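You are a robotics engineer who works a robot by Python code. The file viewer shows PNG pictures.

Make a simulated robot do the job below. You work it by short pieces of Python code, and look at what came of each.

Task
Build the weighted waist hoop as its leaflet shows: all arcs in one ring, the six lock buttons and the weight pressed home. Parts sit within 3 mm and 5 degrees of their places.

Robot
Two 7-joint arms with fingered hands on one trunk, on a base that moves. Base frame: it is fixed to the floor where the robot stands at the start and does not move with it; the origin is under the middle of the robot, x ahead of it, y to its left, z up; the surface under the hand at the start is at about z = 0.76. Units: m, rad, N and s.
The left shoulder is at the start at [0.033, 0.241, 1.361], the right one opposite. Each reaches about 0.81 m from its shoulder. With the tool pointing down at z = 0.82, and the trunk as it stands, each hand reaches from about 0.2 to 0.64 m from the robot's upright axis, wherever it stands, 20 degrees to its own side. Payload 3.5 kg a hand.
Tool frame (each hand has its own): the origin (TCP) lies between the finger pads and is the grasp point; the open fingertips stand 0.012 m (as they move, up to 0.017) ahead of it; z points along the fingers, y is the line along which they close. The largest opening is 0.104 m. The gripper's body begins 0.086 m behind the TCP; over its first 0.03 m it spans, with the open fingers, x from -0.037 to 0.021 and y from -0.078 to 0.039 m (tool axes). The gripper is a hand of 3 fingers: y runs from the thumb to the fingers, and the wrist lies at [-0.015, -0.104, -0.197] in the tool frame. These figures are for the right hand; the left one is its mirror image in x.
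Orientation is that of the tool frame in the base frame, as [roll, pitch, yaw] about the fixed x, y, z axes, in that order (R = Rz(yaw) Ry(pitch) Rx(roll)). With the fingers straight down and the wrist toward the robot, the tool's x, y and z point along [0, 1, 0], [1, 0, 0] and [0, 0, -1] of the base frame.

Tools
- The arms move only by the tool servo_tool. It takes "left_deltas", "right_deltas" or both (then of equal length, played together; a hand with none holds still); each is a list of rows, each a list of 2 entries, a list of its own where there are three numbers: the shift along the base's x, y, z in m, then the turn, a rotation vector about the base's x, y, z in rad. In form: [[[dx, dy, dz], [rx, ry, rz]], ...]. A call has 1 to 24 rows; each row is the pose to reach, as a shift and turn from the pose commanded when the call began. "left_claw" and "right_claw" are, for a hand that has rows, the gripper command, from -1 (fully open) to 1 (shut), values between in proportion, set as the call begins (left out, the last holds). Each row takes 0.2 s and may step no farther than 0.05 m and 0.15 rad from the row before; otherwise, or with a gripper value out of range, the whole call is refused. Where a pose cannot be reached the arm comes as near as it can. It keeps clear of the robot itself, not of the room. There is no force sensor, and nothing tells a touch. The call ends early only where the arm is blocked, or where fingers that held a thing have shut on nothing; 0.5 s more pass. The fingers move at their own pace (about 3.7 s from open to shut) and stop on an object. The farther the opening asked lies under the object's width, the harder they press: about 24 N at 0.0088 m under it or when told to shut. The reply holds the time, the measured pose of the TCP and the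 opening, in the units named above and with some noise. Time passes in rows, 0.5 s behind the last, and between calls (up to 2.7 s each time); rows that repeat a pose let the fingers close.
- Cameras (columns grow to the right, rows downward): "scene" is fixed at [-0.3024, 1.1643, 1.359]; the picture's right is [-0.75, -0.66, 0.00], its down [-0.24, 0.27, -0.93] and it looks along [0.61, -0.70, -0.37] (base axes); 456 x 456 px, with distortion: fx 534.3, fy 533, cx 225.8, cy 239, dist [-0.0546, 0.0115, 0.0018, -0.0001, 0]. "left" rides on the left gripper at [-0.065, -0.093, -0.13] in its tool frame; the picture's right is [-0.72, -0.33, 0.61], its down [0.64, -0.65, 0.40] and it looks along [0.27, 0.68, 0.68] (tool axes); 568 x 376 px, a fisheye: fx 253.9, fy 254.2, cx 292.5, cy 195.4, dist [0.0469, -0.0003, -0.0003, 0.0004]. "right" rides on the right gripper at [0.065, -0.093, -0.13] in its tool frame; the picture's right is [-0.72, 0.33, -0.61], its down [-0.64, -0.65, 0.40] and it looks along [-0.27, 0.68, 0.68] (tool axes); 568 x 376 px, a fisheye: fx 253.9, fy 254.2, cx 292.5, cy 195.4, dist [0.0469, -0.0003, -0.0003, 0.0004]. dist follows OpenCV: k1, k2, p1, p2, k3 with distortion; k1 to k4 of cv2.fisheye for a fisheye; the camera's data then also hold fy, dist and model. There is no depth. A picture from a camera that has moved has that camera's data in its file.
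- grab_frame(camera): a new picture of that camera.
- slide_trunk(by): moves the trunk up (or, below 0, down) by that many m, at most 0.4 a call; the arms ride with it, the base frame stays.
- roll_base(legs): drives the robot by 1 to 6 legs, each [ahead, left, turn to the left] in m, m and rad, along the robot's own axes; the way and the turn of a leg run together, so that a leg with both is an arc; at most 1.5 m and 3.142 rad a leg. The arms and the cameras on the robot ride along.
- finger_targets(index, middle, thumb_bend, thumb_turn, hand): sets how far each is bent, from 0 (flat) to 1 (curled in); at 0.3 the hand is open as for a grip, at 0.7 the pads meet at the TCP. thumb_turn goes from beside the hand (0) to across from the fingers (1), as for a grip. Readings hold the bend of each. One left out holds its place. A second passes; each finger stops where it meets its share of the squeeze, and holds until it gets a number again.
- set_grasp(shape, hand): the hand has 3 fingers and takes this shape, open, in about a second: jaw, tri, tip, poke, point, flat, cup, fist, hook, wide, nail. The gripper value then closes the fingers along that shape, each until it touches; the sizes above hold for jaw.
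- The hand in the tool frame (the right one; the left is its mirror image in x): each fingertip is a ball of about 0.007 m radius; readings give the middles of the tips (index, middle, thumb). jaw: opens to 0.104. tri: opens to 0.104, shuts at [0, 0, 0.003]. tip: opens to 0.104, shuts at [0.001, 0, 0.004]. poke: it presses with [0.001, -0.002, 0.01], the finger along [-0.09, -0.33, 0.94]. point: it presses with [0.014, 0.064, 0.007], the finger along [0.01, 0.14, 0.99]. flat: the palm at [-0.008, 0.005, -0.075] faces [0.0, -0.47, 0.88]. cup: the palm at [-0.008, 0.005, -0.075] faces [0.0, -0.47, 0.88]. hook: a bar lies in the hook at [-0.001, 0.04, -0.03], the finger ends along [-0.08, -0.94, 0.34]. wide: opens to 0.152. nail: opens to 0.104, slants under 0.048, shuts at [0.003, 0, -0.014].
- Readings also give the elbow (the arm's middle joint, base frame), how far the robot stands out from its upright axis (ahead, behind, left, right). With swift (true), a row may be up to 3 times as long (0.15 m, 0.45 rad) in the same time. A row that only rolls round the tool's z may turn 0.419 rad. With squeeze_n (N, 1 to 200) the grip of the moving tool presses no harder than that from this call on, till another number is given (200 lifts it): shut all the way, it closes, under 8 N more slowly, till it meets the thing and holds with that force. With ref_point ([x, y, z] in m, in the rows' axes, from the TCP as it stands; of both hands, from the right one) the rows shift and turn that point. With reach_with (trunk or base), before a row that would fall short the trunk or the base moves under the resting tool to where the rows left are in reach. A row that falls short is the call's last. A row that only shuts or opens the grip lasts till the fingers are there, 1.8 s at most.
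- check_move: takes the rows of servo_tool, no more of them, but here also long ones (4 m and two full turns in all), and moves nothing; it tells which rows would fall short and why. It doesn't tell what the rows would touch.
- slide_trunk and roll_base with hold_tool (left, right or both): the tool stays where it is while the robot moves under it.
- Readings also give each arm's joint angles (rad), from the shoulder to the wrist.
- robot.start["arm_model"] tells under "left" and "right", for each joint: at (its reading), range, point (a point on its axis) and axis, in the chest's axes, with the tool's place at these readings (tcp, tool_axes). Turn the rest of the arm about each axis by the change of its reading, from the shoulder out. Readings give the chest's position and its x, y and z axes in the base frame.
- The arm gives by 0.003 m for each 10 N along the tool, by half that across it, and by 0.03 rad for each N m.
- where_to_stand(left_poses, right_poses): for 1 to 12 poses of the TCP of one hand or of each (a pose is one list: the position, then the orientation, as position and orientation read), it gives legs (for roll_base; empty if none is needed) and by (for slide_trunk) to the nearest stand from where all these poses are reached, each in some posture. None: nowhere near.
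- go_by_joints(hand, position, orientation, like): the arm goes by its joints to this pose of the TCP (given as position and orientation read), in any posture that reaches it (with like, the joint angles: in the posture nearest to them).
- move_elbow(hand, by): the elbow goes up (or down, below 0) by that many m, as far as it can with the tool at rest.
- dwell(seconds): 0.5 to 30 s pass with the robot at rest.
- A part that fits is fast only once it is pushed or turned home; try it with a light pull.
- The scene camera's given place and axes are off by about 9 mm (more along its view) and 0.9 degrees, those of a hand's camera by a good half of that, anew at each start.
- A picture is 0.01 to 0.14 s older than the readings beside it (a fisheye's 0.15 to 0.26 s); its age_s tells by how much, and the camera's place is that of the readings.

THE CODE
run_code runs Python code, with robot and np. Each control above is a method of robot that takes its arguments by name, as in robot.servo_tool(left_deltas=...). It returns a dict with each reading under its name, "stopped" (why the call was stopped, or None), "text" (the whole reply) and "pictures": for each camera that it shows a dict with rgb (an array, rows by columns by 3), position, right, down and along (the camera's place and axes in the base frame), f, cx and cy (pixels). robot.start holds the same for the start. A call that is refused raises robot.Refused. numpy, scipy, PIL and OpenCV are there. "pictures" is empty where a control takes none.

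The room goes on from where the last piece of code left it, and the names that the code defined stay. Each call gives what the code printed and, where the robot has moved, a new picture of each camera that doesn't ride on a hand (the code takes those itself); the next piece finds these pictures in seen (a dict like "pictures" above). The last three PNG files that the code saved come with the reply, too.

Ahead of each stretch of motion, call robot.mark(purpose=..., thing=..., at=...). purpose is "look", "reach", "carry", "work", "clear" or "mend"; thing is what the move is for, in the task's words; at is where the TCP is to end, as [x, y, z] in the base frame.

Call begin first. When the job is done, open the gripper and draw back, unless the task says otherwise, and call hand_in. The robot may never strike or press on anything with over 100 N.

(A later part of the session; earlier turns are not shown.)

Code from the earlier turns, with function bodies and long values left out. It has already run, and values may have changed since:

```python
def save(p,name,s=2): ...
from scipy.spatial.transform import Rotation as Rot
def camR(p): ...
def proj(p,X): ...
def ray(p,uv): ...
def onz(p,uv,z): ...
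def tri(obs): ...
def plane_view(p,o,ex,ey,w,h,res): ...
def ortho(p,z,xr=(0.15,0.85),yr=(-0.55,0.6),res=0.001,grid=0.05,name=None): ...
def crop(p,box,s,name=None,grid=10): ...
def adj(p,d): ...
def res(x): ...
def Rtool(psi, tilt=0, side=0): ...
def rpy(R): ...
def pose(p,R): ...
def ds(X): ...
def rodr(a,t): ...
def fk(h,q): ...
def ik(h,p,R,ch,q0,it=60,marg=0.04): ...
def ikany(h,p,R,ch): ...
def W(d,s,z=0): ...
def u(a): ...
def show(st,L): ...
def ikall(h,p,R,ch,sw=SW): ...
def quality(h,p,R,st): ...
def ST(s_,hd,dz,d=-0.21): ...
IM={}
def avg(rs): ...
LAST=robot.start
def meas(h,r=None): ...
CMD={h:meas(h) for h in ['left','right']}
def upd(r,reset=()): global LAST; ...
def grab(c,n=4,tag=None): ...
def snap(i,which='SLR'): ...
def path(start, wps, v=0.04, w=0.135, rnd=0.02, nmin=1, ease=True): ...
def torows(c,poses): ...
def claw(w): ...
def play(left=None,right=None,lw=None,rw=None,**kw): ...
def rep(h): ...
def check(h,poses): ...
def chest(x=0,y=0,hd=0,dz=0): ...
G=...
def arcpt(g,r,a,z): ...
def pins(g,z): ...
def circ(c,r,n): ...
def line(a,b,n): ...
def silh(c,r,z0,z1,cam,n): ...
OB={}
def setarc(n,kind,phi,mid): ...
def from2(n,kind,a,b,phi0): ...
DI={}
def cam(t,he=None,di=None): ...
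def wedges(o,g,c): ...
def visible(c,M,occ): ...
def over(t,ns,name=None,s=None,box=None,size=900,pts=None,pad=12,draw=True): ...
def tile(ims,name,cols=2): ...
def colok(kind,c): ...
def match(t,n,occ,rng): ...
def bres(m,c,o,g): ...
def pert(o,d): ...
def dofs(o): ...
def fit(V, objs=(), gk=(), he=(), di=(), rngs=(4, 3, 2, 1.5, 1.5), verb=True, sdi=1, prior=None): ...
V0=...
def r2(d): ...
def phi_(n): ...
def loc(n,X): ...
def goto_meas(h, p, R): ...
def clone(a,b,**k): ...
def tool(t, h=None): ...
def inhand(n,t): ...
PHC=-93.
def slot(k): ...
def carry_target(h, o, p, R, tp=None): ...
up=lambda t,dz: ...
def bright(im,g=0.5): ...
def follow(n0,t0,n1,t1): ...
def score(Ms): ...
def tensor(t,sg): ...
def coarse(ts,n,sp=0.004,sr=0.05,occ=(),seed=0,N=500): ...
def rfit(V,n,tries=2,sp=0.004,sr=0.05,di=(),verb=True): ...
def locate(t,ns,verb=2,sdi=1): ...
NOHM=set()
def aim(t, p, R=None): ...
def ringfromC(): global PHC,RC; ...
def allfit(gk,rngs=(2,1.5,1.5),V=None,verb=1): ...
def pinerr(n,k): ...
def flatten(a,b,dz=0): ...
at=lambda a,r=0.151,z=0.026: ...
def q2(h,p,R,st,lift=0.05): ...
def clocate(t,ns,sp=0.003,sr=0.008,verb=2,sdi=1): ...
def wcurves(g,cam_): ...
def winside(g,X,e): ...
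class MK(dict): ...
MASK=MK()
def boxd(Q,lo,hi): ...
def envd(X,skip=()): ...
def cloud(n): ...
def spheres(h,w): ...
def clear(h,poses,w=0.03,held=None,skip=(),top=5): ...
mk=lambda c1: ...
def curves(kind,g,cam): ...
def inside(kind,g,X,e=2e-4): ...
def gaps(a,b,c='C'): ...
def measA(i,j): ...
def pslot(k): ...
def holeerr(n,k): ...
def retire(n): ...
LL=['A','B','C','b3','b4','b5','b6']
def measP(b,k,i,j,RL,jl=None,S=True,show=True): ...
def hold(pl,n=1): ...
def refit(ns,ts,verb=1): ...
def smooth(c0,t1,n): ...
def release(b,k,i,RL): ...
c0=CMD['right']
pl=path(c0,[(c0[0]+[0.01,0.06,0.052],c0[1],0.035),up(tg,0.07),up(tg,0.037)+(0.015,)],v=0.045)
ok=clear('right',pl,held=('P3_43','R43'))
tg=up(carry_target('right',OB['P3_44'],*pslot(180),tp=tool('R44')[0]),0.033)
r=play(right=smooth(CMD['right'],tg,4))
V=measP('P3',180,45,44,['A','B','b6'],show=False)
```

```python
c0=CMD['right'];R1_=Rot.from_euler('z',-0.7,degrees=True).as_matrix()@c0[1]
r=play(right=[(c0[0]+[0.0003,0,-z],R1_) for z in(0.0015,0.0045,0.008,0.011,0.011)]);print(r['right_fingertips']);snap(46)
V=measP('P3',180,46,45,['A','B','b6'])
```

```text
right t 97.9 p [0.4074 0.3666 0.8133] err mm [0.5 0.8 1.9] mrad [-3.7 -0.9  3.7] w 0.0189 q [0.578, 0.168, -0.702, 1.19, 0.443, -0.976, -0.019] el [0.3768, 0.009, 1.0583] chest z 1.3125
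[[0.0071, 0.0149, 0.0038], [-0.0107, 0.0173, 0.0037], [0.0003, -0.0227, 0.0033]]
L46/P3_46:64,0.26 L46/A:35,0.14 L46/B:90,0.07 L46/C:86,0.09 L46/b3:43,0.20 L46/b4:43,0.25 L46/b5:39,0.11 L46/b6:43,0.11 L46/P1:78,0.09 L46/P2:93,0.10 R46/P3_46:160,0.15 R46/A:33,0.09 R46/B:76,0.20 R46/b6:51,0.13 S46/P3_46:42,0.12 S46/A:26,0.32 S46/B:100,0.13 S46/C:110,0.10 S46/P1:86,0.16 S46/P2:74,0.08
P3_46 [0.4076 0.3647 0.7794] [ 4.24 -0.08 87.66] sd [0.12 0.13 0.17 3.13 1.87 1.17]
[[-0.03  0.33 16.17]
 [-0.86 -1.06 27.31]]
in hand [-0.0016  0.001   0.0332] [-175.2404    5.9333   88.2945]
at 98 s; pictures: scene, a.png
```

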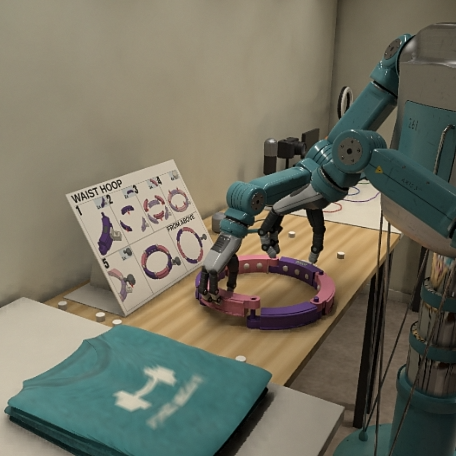

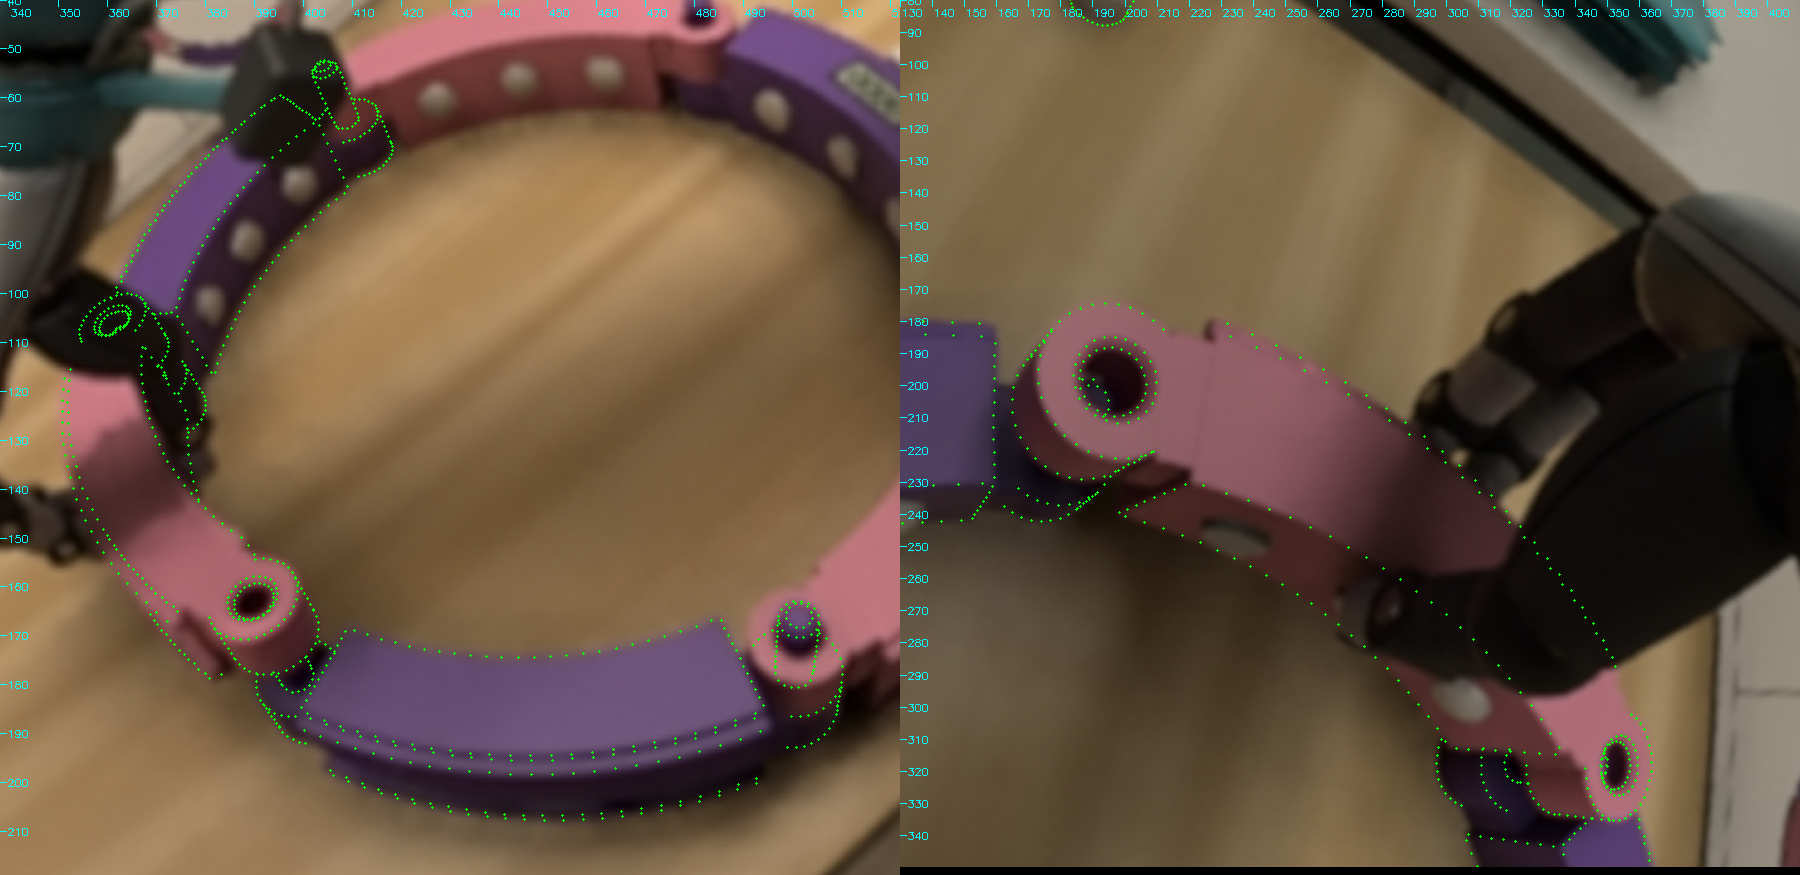

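```python
c0=CMD['right'];o=OB['P3_46'];D=Rot.from_rotvec(-np.radians(1.5)*o['R'][:,0]+[0,0,np.radians(-0.5)]).as_matrix()
t1=(c0[0]+[0.0008,0.0005,-0.001],D@c0[1])
r=play(right=hold(smooth(c0,t1,3)));print(r['right_fingertips']);snap(47)
clone('P3_46','P3_46b')
V=measP('P3',180,47,46,['A','B','b6'])
```

```text
right t 98.7 p [0.4079 0.3649 0.8115] err mm [ 0.2 -1.4  1.1] mrad [ 1.2 -3.1  3.5] w 0.019 q [0.567, 0.164, -0.709, 1.199, 0.396, -0.969, 0.009] el [0.377, 0.0054, 1.0581] chest z 1.3125
[[0.0071, 0.0149, 0.0038], [-0.0107, 0.0173, 0.0037], [0.0011, -0.0226, 0.003]]
L47/P3_47:66,0.44 L47/A:35,0.16 L47/B:86,0.09 L47/C:86,0.09 L47/b3:43,0.19 L47/b4:43,0.23 L47/b5:39,0.13 L47/b6:43,0.13 L47/P1:76,0.08 L47/P2:93,0.10 R47/P3_47:161,0.18 R47/A:32,0.10 R47/B:74,0.24 R47/b6:50,0.12 S47/P3_47:47,0.27 S47/A:22,0.40 S47/B:96,0.19 S47/C:106,0.10 S47/P1:79,0.14 S47/P2:74,0.09
P3_47 [0.4101 0.3647 0.778 ] [-0.45 -0.59 87.05] sd [0.12 0.13 0.17 3.29 2.09 1.17]
[[ 0.76 -0.61 20.76]
 [-0.4  -0.35 19.57]]
in hand [-0.0031  0.0022  0.0336] [-178.8422    6.1742   88.3753]
at 99 s; pictures: scene, a.png
```

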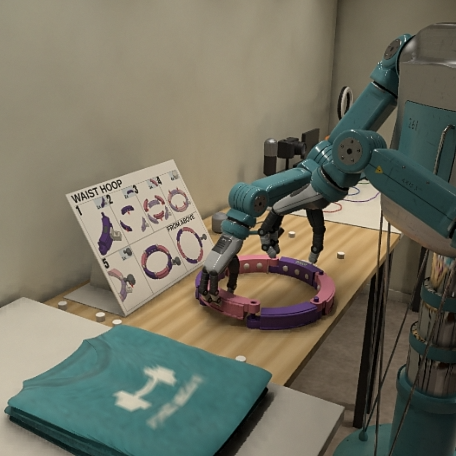

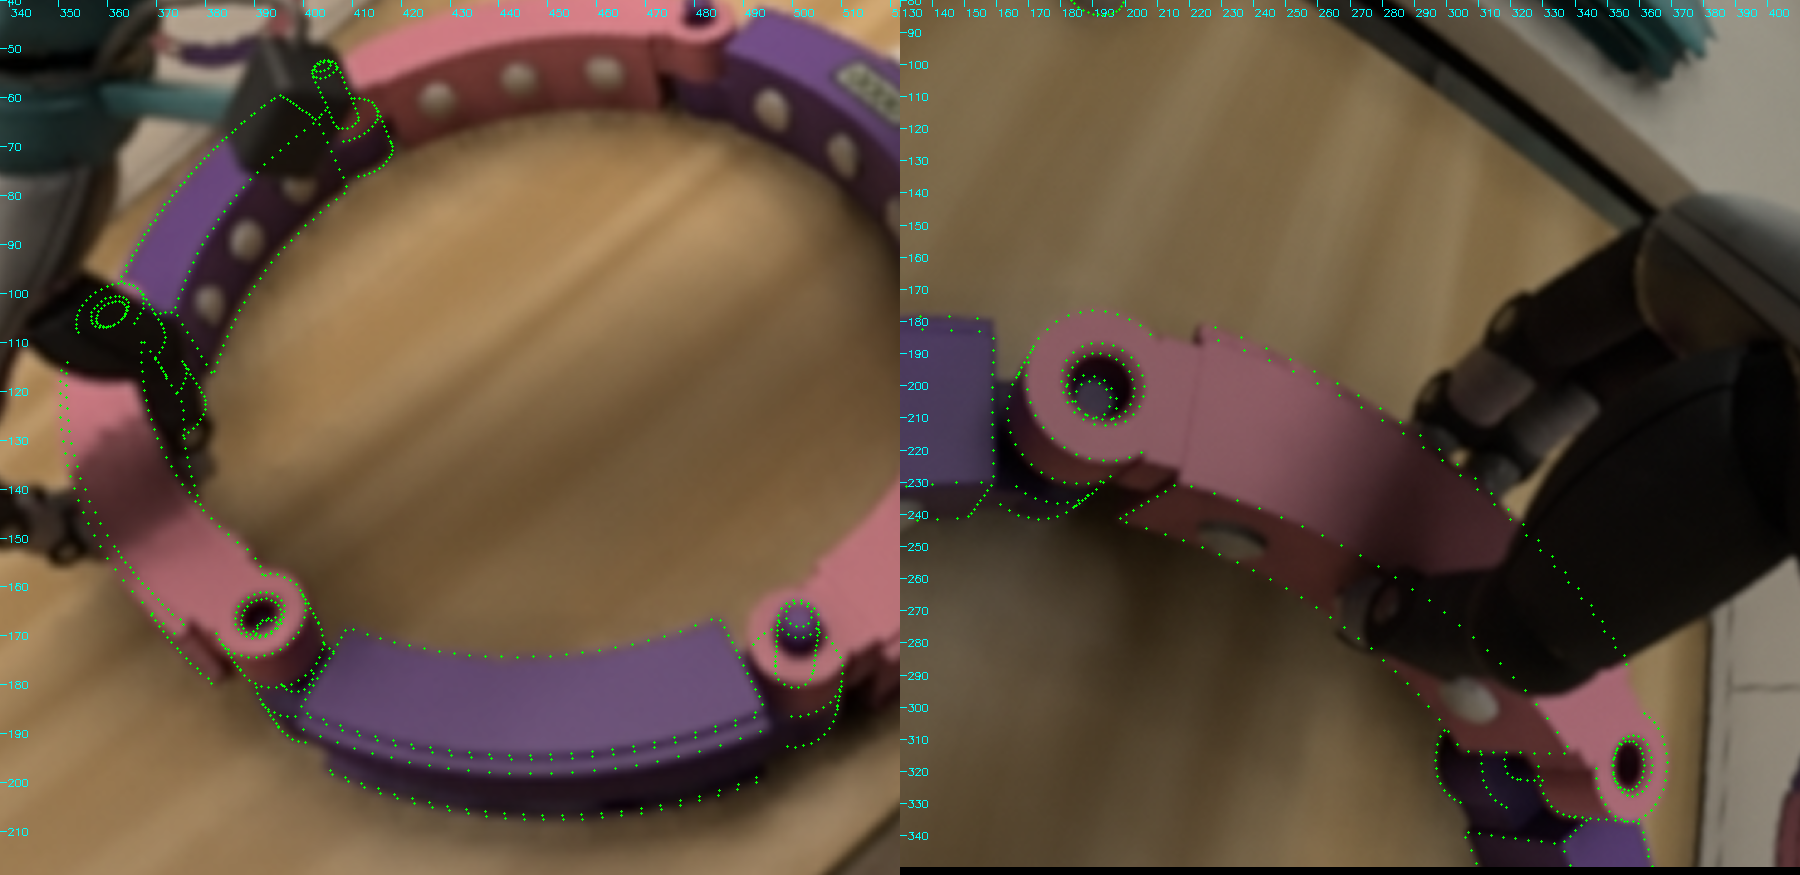

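```python
c0=CMD['right'];t1=(c0[0]+[0,0.0004,-0.0218],c0[1])
play(right=hold(path(c0,[t1+(0.007,)])));snap(48)
V=measP('P3',180,48,47,['A','B','b6'],show=False)
if holeerr('P3_48',180)[:,2].max()<1.5:
    release('P3',180,49,['A','B','b6']);ringfromC()
    for n,k in dict(P1=60,A=120,P3=180,B=240,P2=300).items(): print(n,pinerr(n,k).tolist(),(phi_(n)-PHC-k+180)%360-180)
```

```text
right t 100.0 p [0.4074 0.3678 0.7917] err mm [-0.3  1.1  3.1] mrad [ 1.2 -3.1  3.5] w 0.019 q [0.574, 0.138, -0.714, 1.1, 0.398, -0.895, -0.016] el [0.3708, 0.0109, 1.0603] chest z 1.3124
L48/P3_48:57,0.19 L48/A:41,0.16 L48/B:85,0.13 L48/C:85,0.09 L48/b3:43,0.17 L48/b4:43,0.21 L48/b5:39,0.11 L48/b6:43,0.13 L48/P1:73,0.09 L48/P2:93,0.11 R48/P3_48:121,0.17 R48/A:46,0.24 R48/B:75,0.41 R48/b6:49,0.16 S48/P3_48:55,0.19 S48/A:9,0.40 S48/B:85,0.13 S48/C:106,0.10 S48/P1:71,0.12 S48/P2:75,0.08
P3_48 [0.4102 0.3658 0.7576] [ 0.26 -0.43 86.99] sd [0.13 0.16 0.17 3.9  2.08 1.21]
[[ 1.02  0.48 -0.48]
 [-0.13  0.87  0.2 ]]
in hand [-0.003   0.0003  0.0337] [-177.8304    6.0277   88.5151]
right t 101.5 p [0.4073 0.3672 0.7897] err mm [-0.4  0.5  1.1] mrad [ 1.2 -3.1  3.5] w 0.0533 q [0.572, 0.138, -0.714, 1.098, 0.396, -0.892, -0.016] el [0.3739, 0.012, 1.0587] chest z 1.3123

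A [0.538  0.2843 0.7576] [ 0.    0.   28.46]
B [0.2773 0.2954 0.7576] [  0.     0.   148.64]
C [0.399  0.0646 0.7576] [  0.     0.   -92.06]
P1 [0.5331 0.1355 0.7576] [  0.     0.   -32.76]
P2 [0.272  0.1442 0.7576] [   0.      0.   -151.98]
P3 [0.4104 0.3658 0.7576] [ 0.   0.  86.9]
[-0.52  0.08 -0.72] [[0.22 0.57 0.  ]
 [0.3  0.44 0.  ]]
P1 [[0.23, 1.01, -0.0], [1.78, 0.03, -0.0]] -0.6996443206647882
A [[1.07, -1.29, -0.0], [-0.14, -1.93, -0.0]] 0.5197805966767817
P3 [[0.08, -1.36, 0.0], [0.2, 1.36, 0.0]] -1.037535306599409
B [[-0.09, 0.92, -0.0], [1.47, -0.04, -0.0]] 0.699880863377075
P2 [[0.6, -0.42, 0.0], [0.78, -0.32, 0.0]] 0.07867821056282764
at 101 s; pictures: scene, a.png
```

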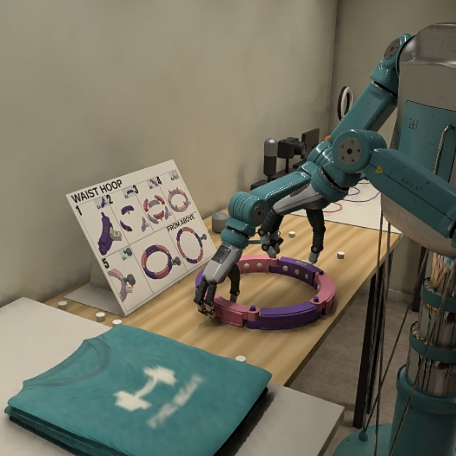

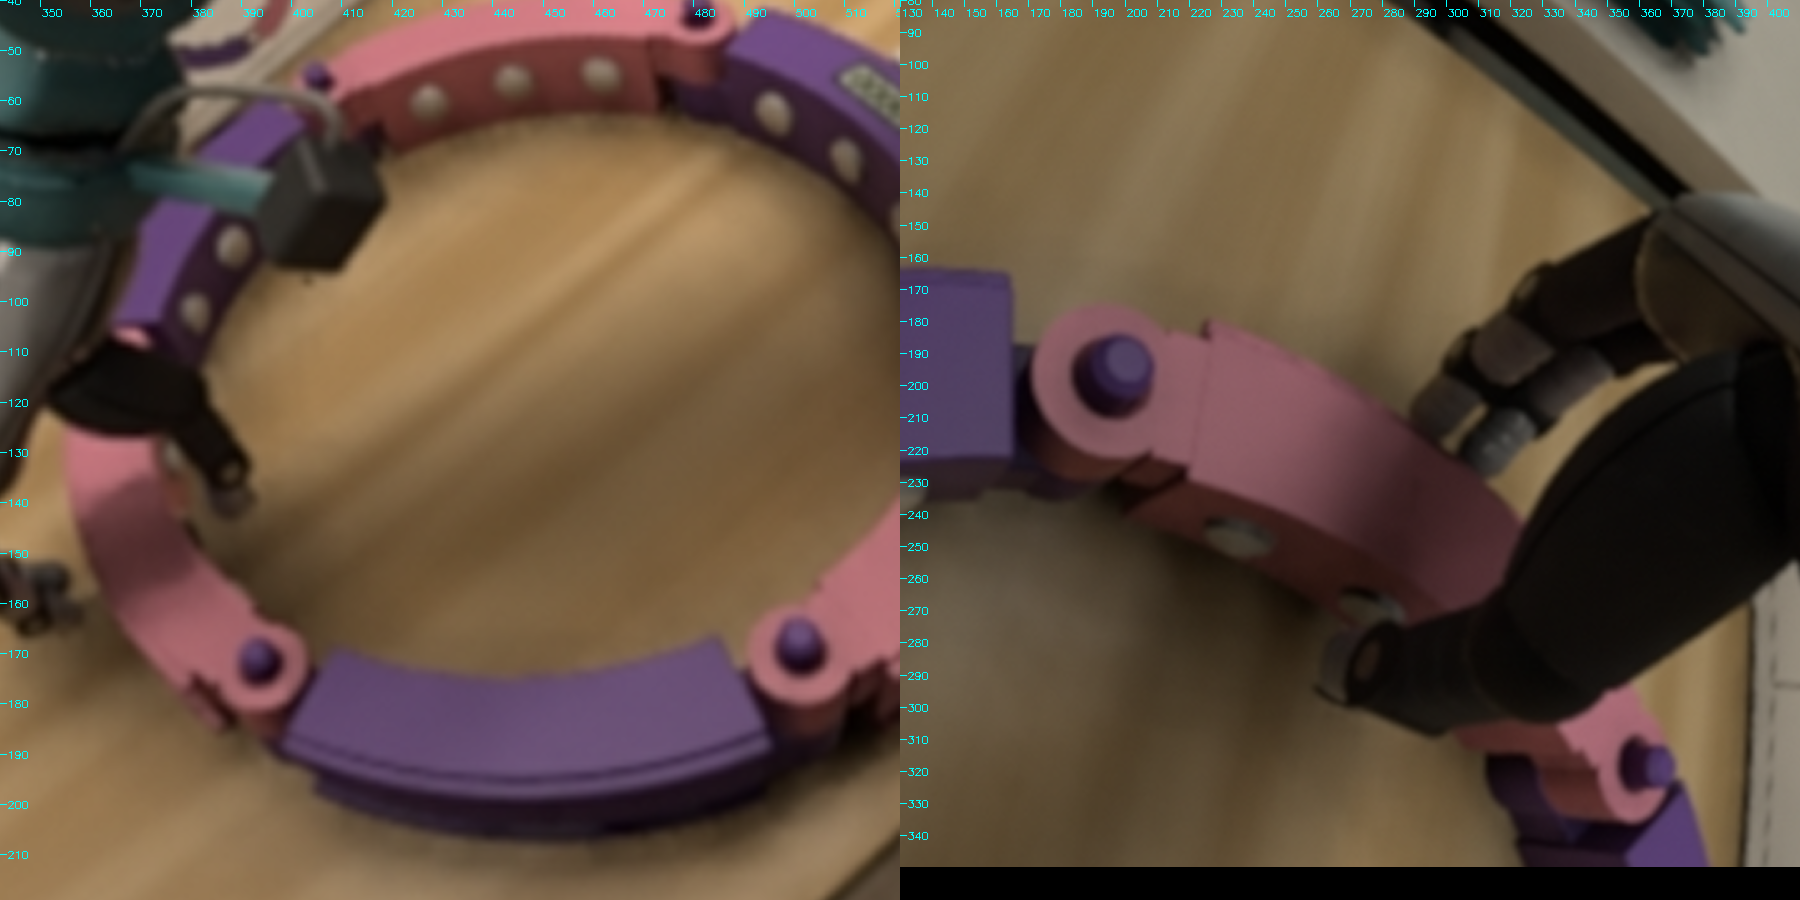

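```python
c0=CMD['right'];Rg=Rtool(60)
pl=path(c0,[up(c0,0.048)+(0.03,),((0.53,0.03,0.84),Rtool(66)),(OB['b1']['p']+[0,0,0.045]+0.0025*Rg[:,0],Rg)],v=0.045)
ok=clear('right',pl,w=0.054);r=check('right',pl+[up(pl[-1],-0.034)])
if 'every row is in reach' in r['text']:
    play(right=pl[:3]);
    robot.mark(purpose='reach',thing='lock button',at=(OB['b1']['p']+[0,0,0.013]).tolist())
    play(right=hold(pl[3:]),rw=0.038);snap(50);save(IM['L50'],'a.png');save(IM['R50'],'b.png')
    print(LAST['right_fingertips'])
    V0['L50']=list(LL);DI['L50']=DI['L49'].copy();V0['S50']=[x for x in LL if x[0]!='b']
    refit([x for x in LL if x[0]!='b'],['L50','S50','R49']);ringfromC()
    def ringrep():
        ringfromC()
        for n,k in dict(P1=60,A=120,P3=180,B=240,P2=300).items(): print(n,pinerr(n,k)[:,:2].tolist(),'mid',np.round((OB[n]['p']-slot(k)[0])[:2]*1e3,1),round((phi_(n)-PHC-k+180)%360-180,2))
    ringrep()
```

```text
clearance [('P3', (0.009, 0, 1)), ('C', (0.024, 7, 2)), ('b1', (0.026, 14, 2)), ('P1', (0.03, 8, 0)), ('A', (0.033, 3, 1))]
every row is in reach
right fingertips at the last pose, as now bent (base frame): [[0.6, -0.135, 0.766], [0.614, -0.144, 0.766], [0.57, -0.198, 0.767]]
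right t 102.5 p [0.4152 0.343  0.8366] err mm [-0.9 -0.6  1.1] mrad [-3.4 -6.1  2.5] w 0.0537 q [0.517, 0.244, -0.677, 1.393, 0.394, -1.073, 0.052] el [0.3878, -0.0196, 1.0527] chest z 1.3113
right t 105.6 p [ 0.5879 -0.1681  0.8037] err mm [-0.1  0.1  1.1] mrad [-1.1 -5.1  0. ] w 0.0392 q [-1.117, 1.335, 0.03, 1.539, 0.895, 0.251, 0.335] el [0.4539, -0.3268, 1.2564] chest z 1.3113
[[0.0066, 0.0263, 0.0036], [-0.011, 0.0255, 0.0033], [-0.0002, -0.0269, 0.0037]]
L50/b3:43,0.22
A [0.5381 0.2845 0.7576] [ 0.    0.   28.62]
B [0.2773 0.2954 0.7576] [  0.     0.   148.64]
C [0.3992 0.0645 0.7576] [  0.     0.   -92.02]
P1 [0.5331 0.1353 0.7576] [  0.     0.   -32.79]
P2 [0.2721 0.1441 0.7576] [   0.      0.   -151.83]
P3 [0.4104 0.3658 0.7576] [ 0.    0.   86.92]
P1 [[0.14, 0.82], [1.84, -0.26]] mid [0.8 0.1] -0.77
A [[1.32, -1.1], [-0.15, -1.9]] mid [ 0.5 -1.3] 0.64
P3 [[0.09, -1.29], [0.21, 1.49]] mid [0.5 0.1] -1.06
B [[-0.08, 1.06], [1.4, 0.14]] mid [0.5 0.4] 0.66
P2 [[0.41, -0.43], [0.85, -0.2]] mid [ 0.7 -0.4] 0.19
at 106 s; pictures: scene, a.png, b.png
```

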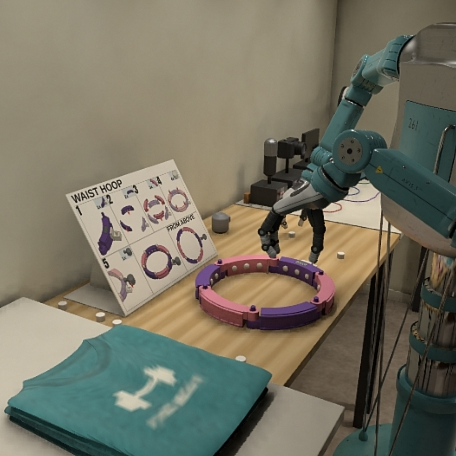

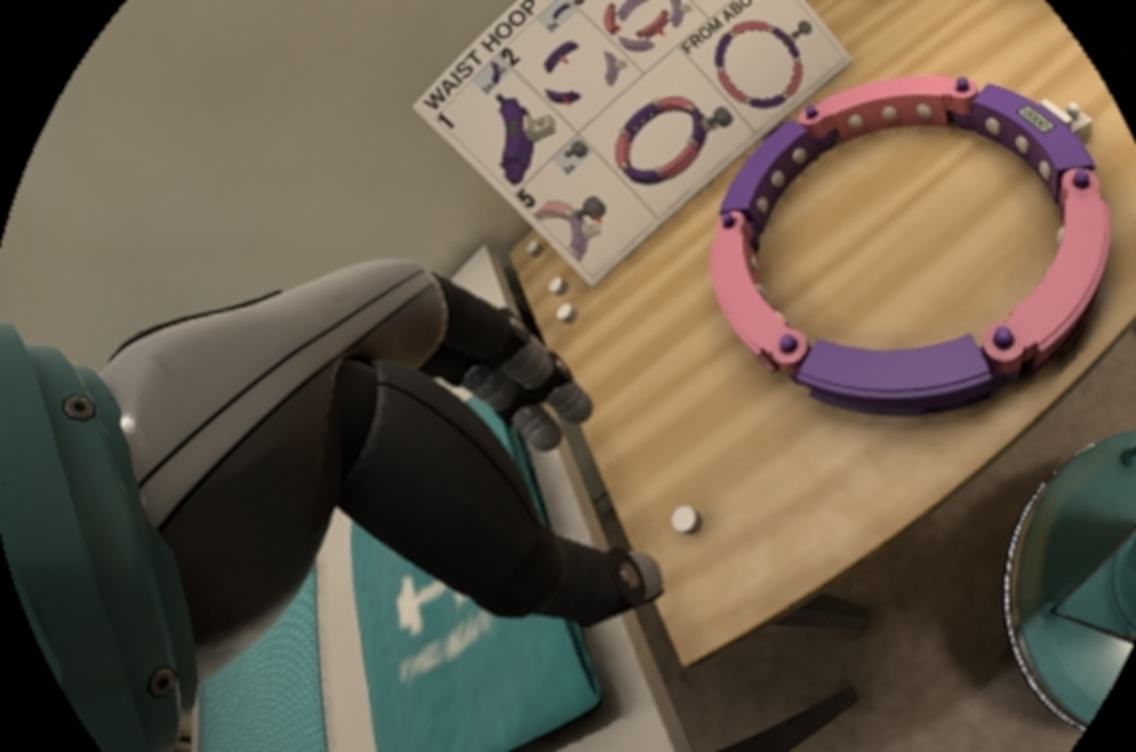

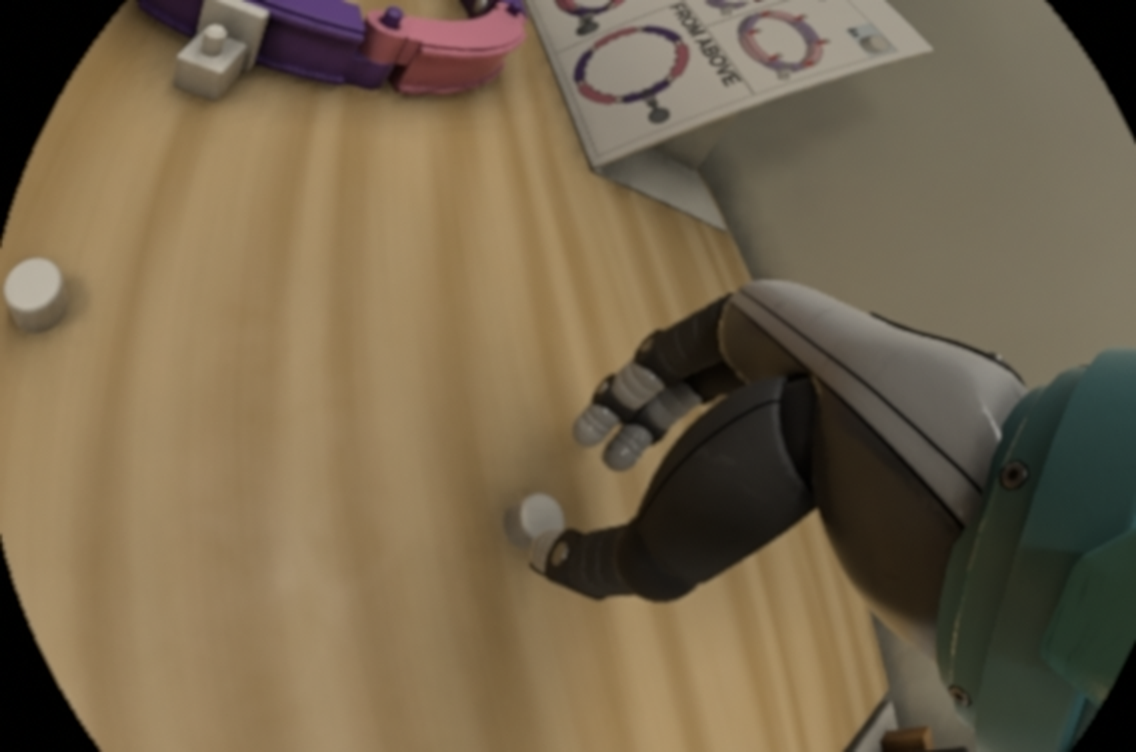

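```python
NOHM.add('R50');MASK['R50']=[[(264,283),(268,270),(280,264),(320,260),(320,300),(290,302)]]
V0['R50']=['C','P1','b1','b2'];clocate('R50',V0['R50']);p,R=tool('R50');print(R.T@(OB['b1']['p']-p))
def tippts(t,h=None,ht=None):
    c=cam(t);ht=ht or t;h=IM[ht]['name'];p,R=tool(ht);o=[]
    for q in np.array(IM[ht]['st'][h+'_fingertips'])@R.T+p:
        d=q-c['position'];d/=np.linalg.norm(d);a=np.cross(d,[0,0,1.]);a/=np.linalg.norm(a);b=np.cross(d,a);th=np.linspace(0,2*np.pi,24)
        o.append(proj(c,q+0.0072*(np.cos(th)[:,None]*a+np.sin(th)[:,None]*b)))
    return np.vstack(o)
tile([bright(over('R50',['b1'],box=[240,180,350,305],pts=tippts('R50')),.7),bright(over('L50',['b6'],box=[240,180,350,305],pts=tippts('L50')),.7)],'a.png')
```

```text
R50/C:59,0.14 R50/P1:73,0.16 R50/b1:37,0.18 R50/b2:38,0.19
 R50 [-0.61 -1.75  0.35 -3.27 -2.22 -1.99] sd [0.46 0.2  0.32 0.66 2.26 0.67]
[-0.0038 -0.0005  0.0459]
at 106 s; pictures: a.png
```

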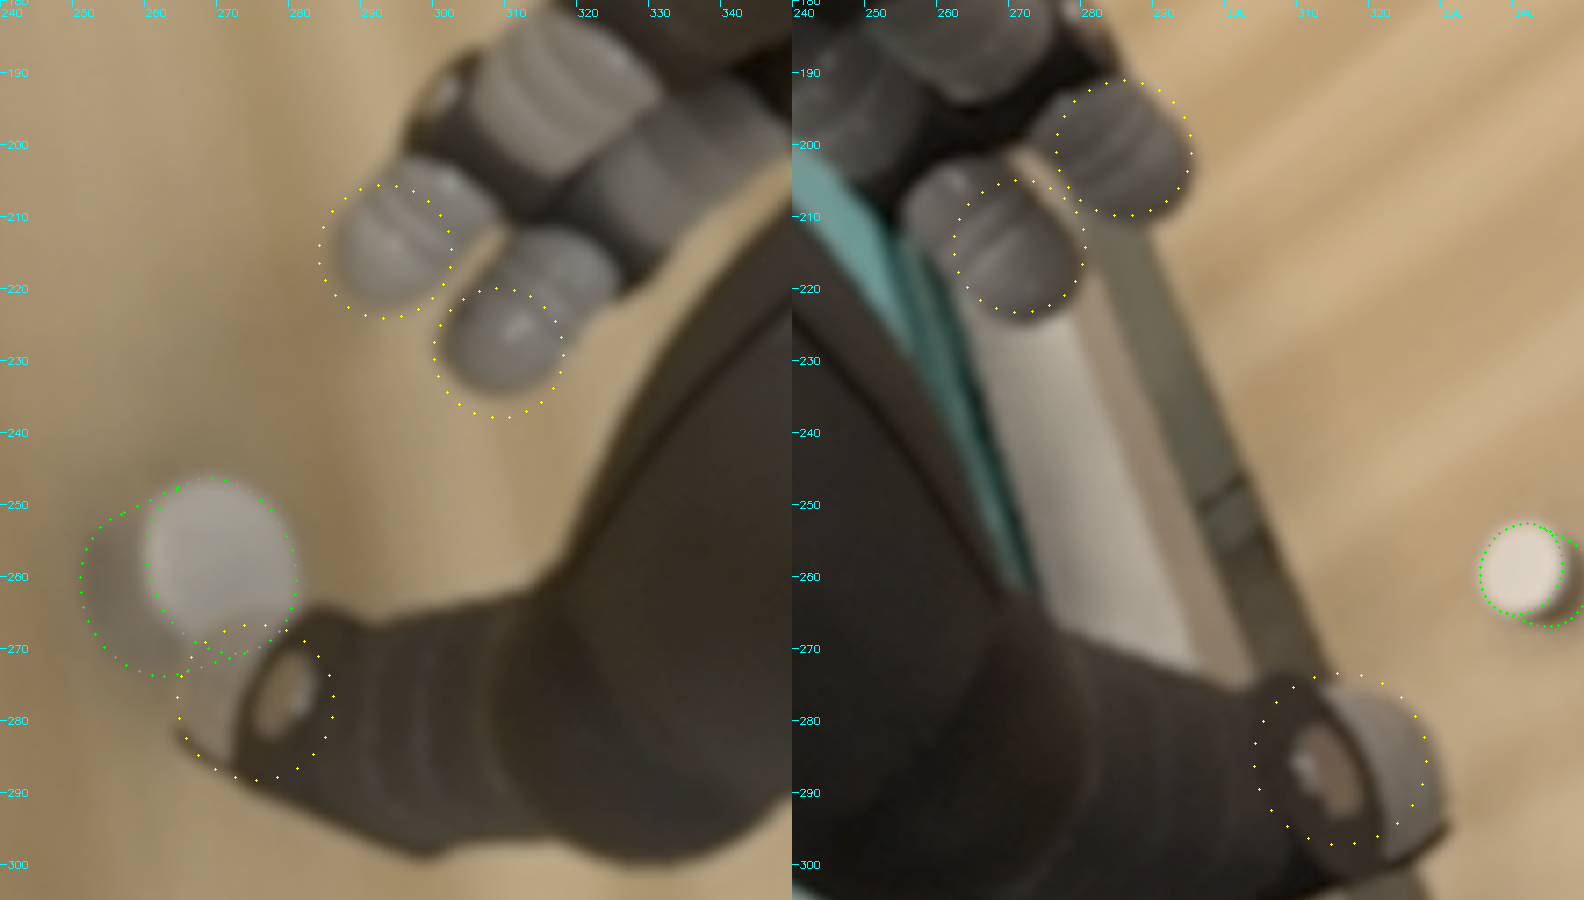

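```python
tg=aim('R50',OB['b1']['p']+[0,0,0.013]+0.002*Rg[:,0],Rg)
play(right=path(CMD['right'],[tg],v=0.02))
r=play(right=[tg],rw=0);print(r['right_fingertips'],r['right_bend'])
snap(51,'SR');NOHM.add('R51');clocate('R51',['C','P1','b2']);p,R=tool('R51');print(R.T@(OB['b1']['p']-p))
tile([bright(over('R51',['b1'],box=[250,195,340,290],pts=tippts('R51')),.7),bright(over('R51',['b1'],box=[250,195,340,290],draw=False),.7)],'a.png')
```

```text
right t 106.8 p [ 0.5894 -0.1684  0.7719] err mm [-0.1  1.4  2.1] mrad [-2.6 -7.7  1. ] w 0.0396 q [-0.749, 1.281, -0.323, 1.403, 0.77, 0.274, 0.424] el [0.4515, -0.3181, 1.224] chest z 1.3113
right t 108.9 p [ 0.5891 -0.1688  0.7717] err mm [-0.4  1.   1.9] mrad [-3.5 -7.2  1. ] w 0.0136 q [-0.75, 1.279, -0.323, 1.403, 0.77, 0.272, 0.424] el [0.4515, -0.3181, 1.224] chest z 1.3113
[[0.007, 0.0125, 0.0034], [-0.0114, 0.0129, 0.0026], [0.0004, -0.014, 0.0016]] [0.66, 0.66, 0.64, 1.0]
R51/C:28,0.36 R51/P1:25,0.15 R51/b2:17,0.22
 R51 [-0.33  0.99 -1.01 -0.94 -3.46  0.44] sd [0.78 0.44 0.46 1.23 2.58 2.44]
[-0.0015  0.0018  0.0138]
at 109 s; pictures: scene, a.png
```

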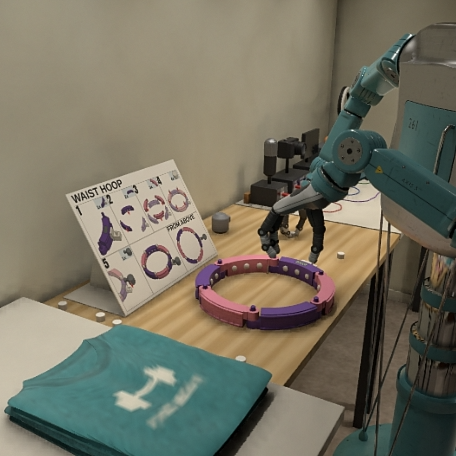

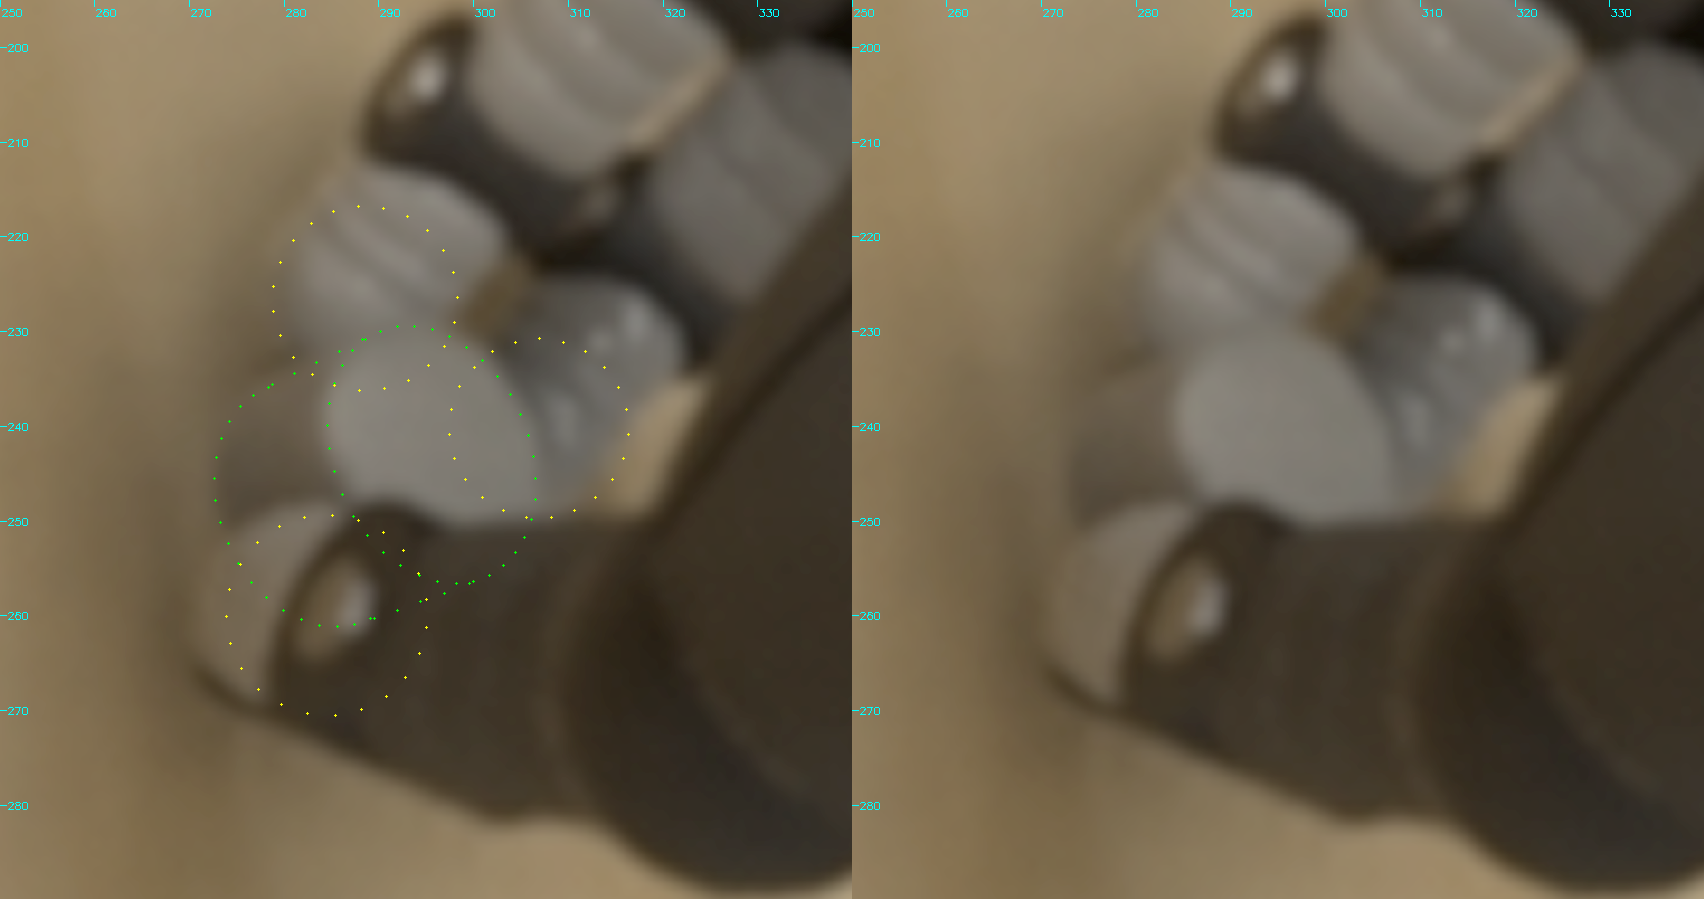

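```python
JN={0:('C',0),1:('C',1),2:('A',0),3:('A',1),4:('B',0),5:('B',1)}
def joint(j,z=0): return loc(JN[j][0],pins(G,z))[JN[j][1]]
clone('b1','b1_51',flat=False);retire('b1')
def btarget(h,n,t,j,z,psi):
    D=Rtool(psi)@CMD[h][1].T
    return carry_target(h,OB[n],joint(j,z),D@OB[n]['R'],tp=tool(t)[0])
tg=btarget('right','b1_51','R51',1,0.057,52);c0=CMD['right']
pl=path(c0,[up(c0,0.03)+(0.02,),up(tg,0.018),tg+(0.012,)],v=0.045)
ok=clear('right',pl,w=0.02,held=('b1_51','R51'));r=check('right',pl+[up(tg,-0.025)])
if 'every row is in reach' in r['text'] and ok>0.003:
    robot.mark(purpose='carry',thing='lock button',at=up(tg,-0.017)[0].tolist())
    r=play(right=hold(pl));print(r['right_fingertips']);snap(52);save(IM['R52'],'c.png')
    DI['L52']=DI['L50'].copy();locate('L52',LL,sdi=2);clocate('R52',['C','P1','A'],sdi=2);follow('b1_51','R51','b1_52','R52');print(OB['b1_52']['p']-joint(1))
    tile([bright(over(t,['b1_52'],pad=pad,size=600,s=s_,draw=d),.7) for d in(1,0) for t,pad,s_ in(('R52',15,9),('L52',14,14),('S52',14,14))],'a.png',3)
```

```text
clearance [('C', (0.007, 10, 44)), ('P1', (0.015, 10, 42)), ('A', (0.112, 10, 3)), ('P2', (0.119, 10, 2)), ('b2', (0.138, 4, 2))]
every row is in reach
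right fingertips at the last pose, as now bent (base frame): [[0.477, 0.097, 0.8], [0.491, 0.086, 0.8], [0.466, 0.071, 0.801]]
right t 111.6 p [0.4749 0.0826 0.8283] err mm [0.5 0.6 1.5] mrad [-0.3 -1.   0.6] w 0.0135 q [-0.389, 0.471, -0.044, 2.065, 0.197, -0.935, 0.339] el [0.3048, -0.2622, 1.0509] chest z 1.3115
[[0.0055, 0.0126, 0.004], [-0.0118, 0.0131, 0.0037], [0.0004, -0.014, 0.0016]]
L52/A:70,0.11 L52/B:84,0.09 L52/C:94,0.11 L52/b3:43,0.17 L52/b4:43,0.13 L52/b5:39,0.13 L52/b6:43,0.11 L52/P1:88,0.12 L52/P2:95,0.13 L52/P3:82,0.15
 L52 [-0.94  0.78  0.47  2.25  0.83  0.31] sd [0.38 0.36 0.3  0.83 0.82 0.62]
R52/C:82,0.23 R52/P1:87,0.17 R52/A:102,0.12
 R52 [-0.14  0.05 -0.38 -0.03  3.34 -2.58] sd [0.42 0.17 0.11 0.62 1.74 1.18]
[0.0021 0.0007 0.0575]
at 112 s; pictures: scene, c.png, a.png
```

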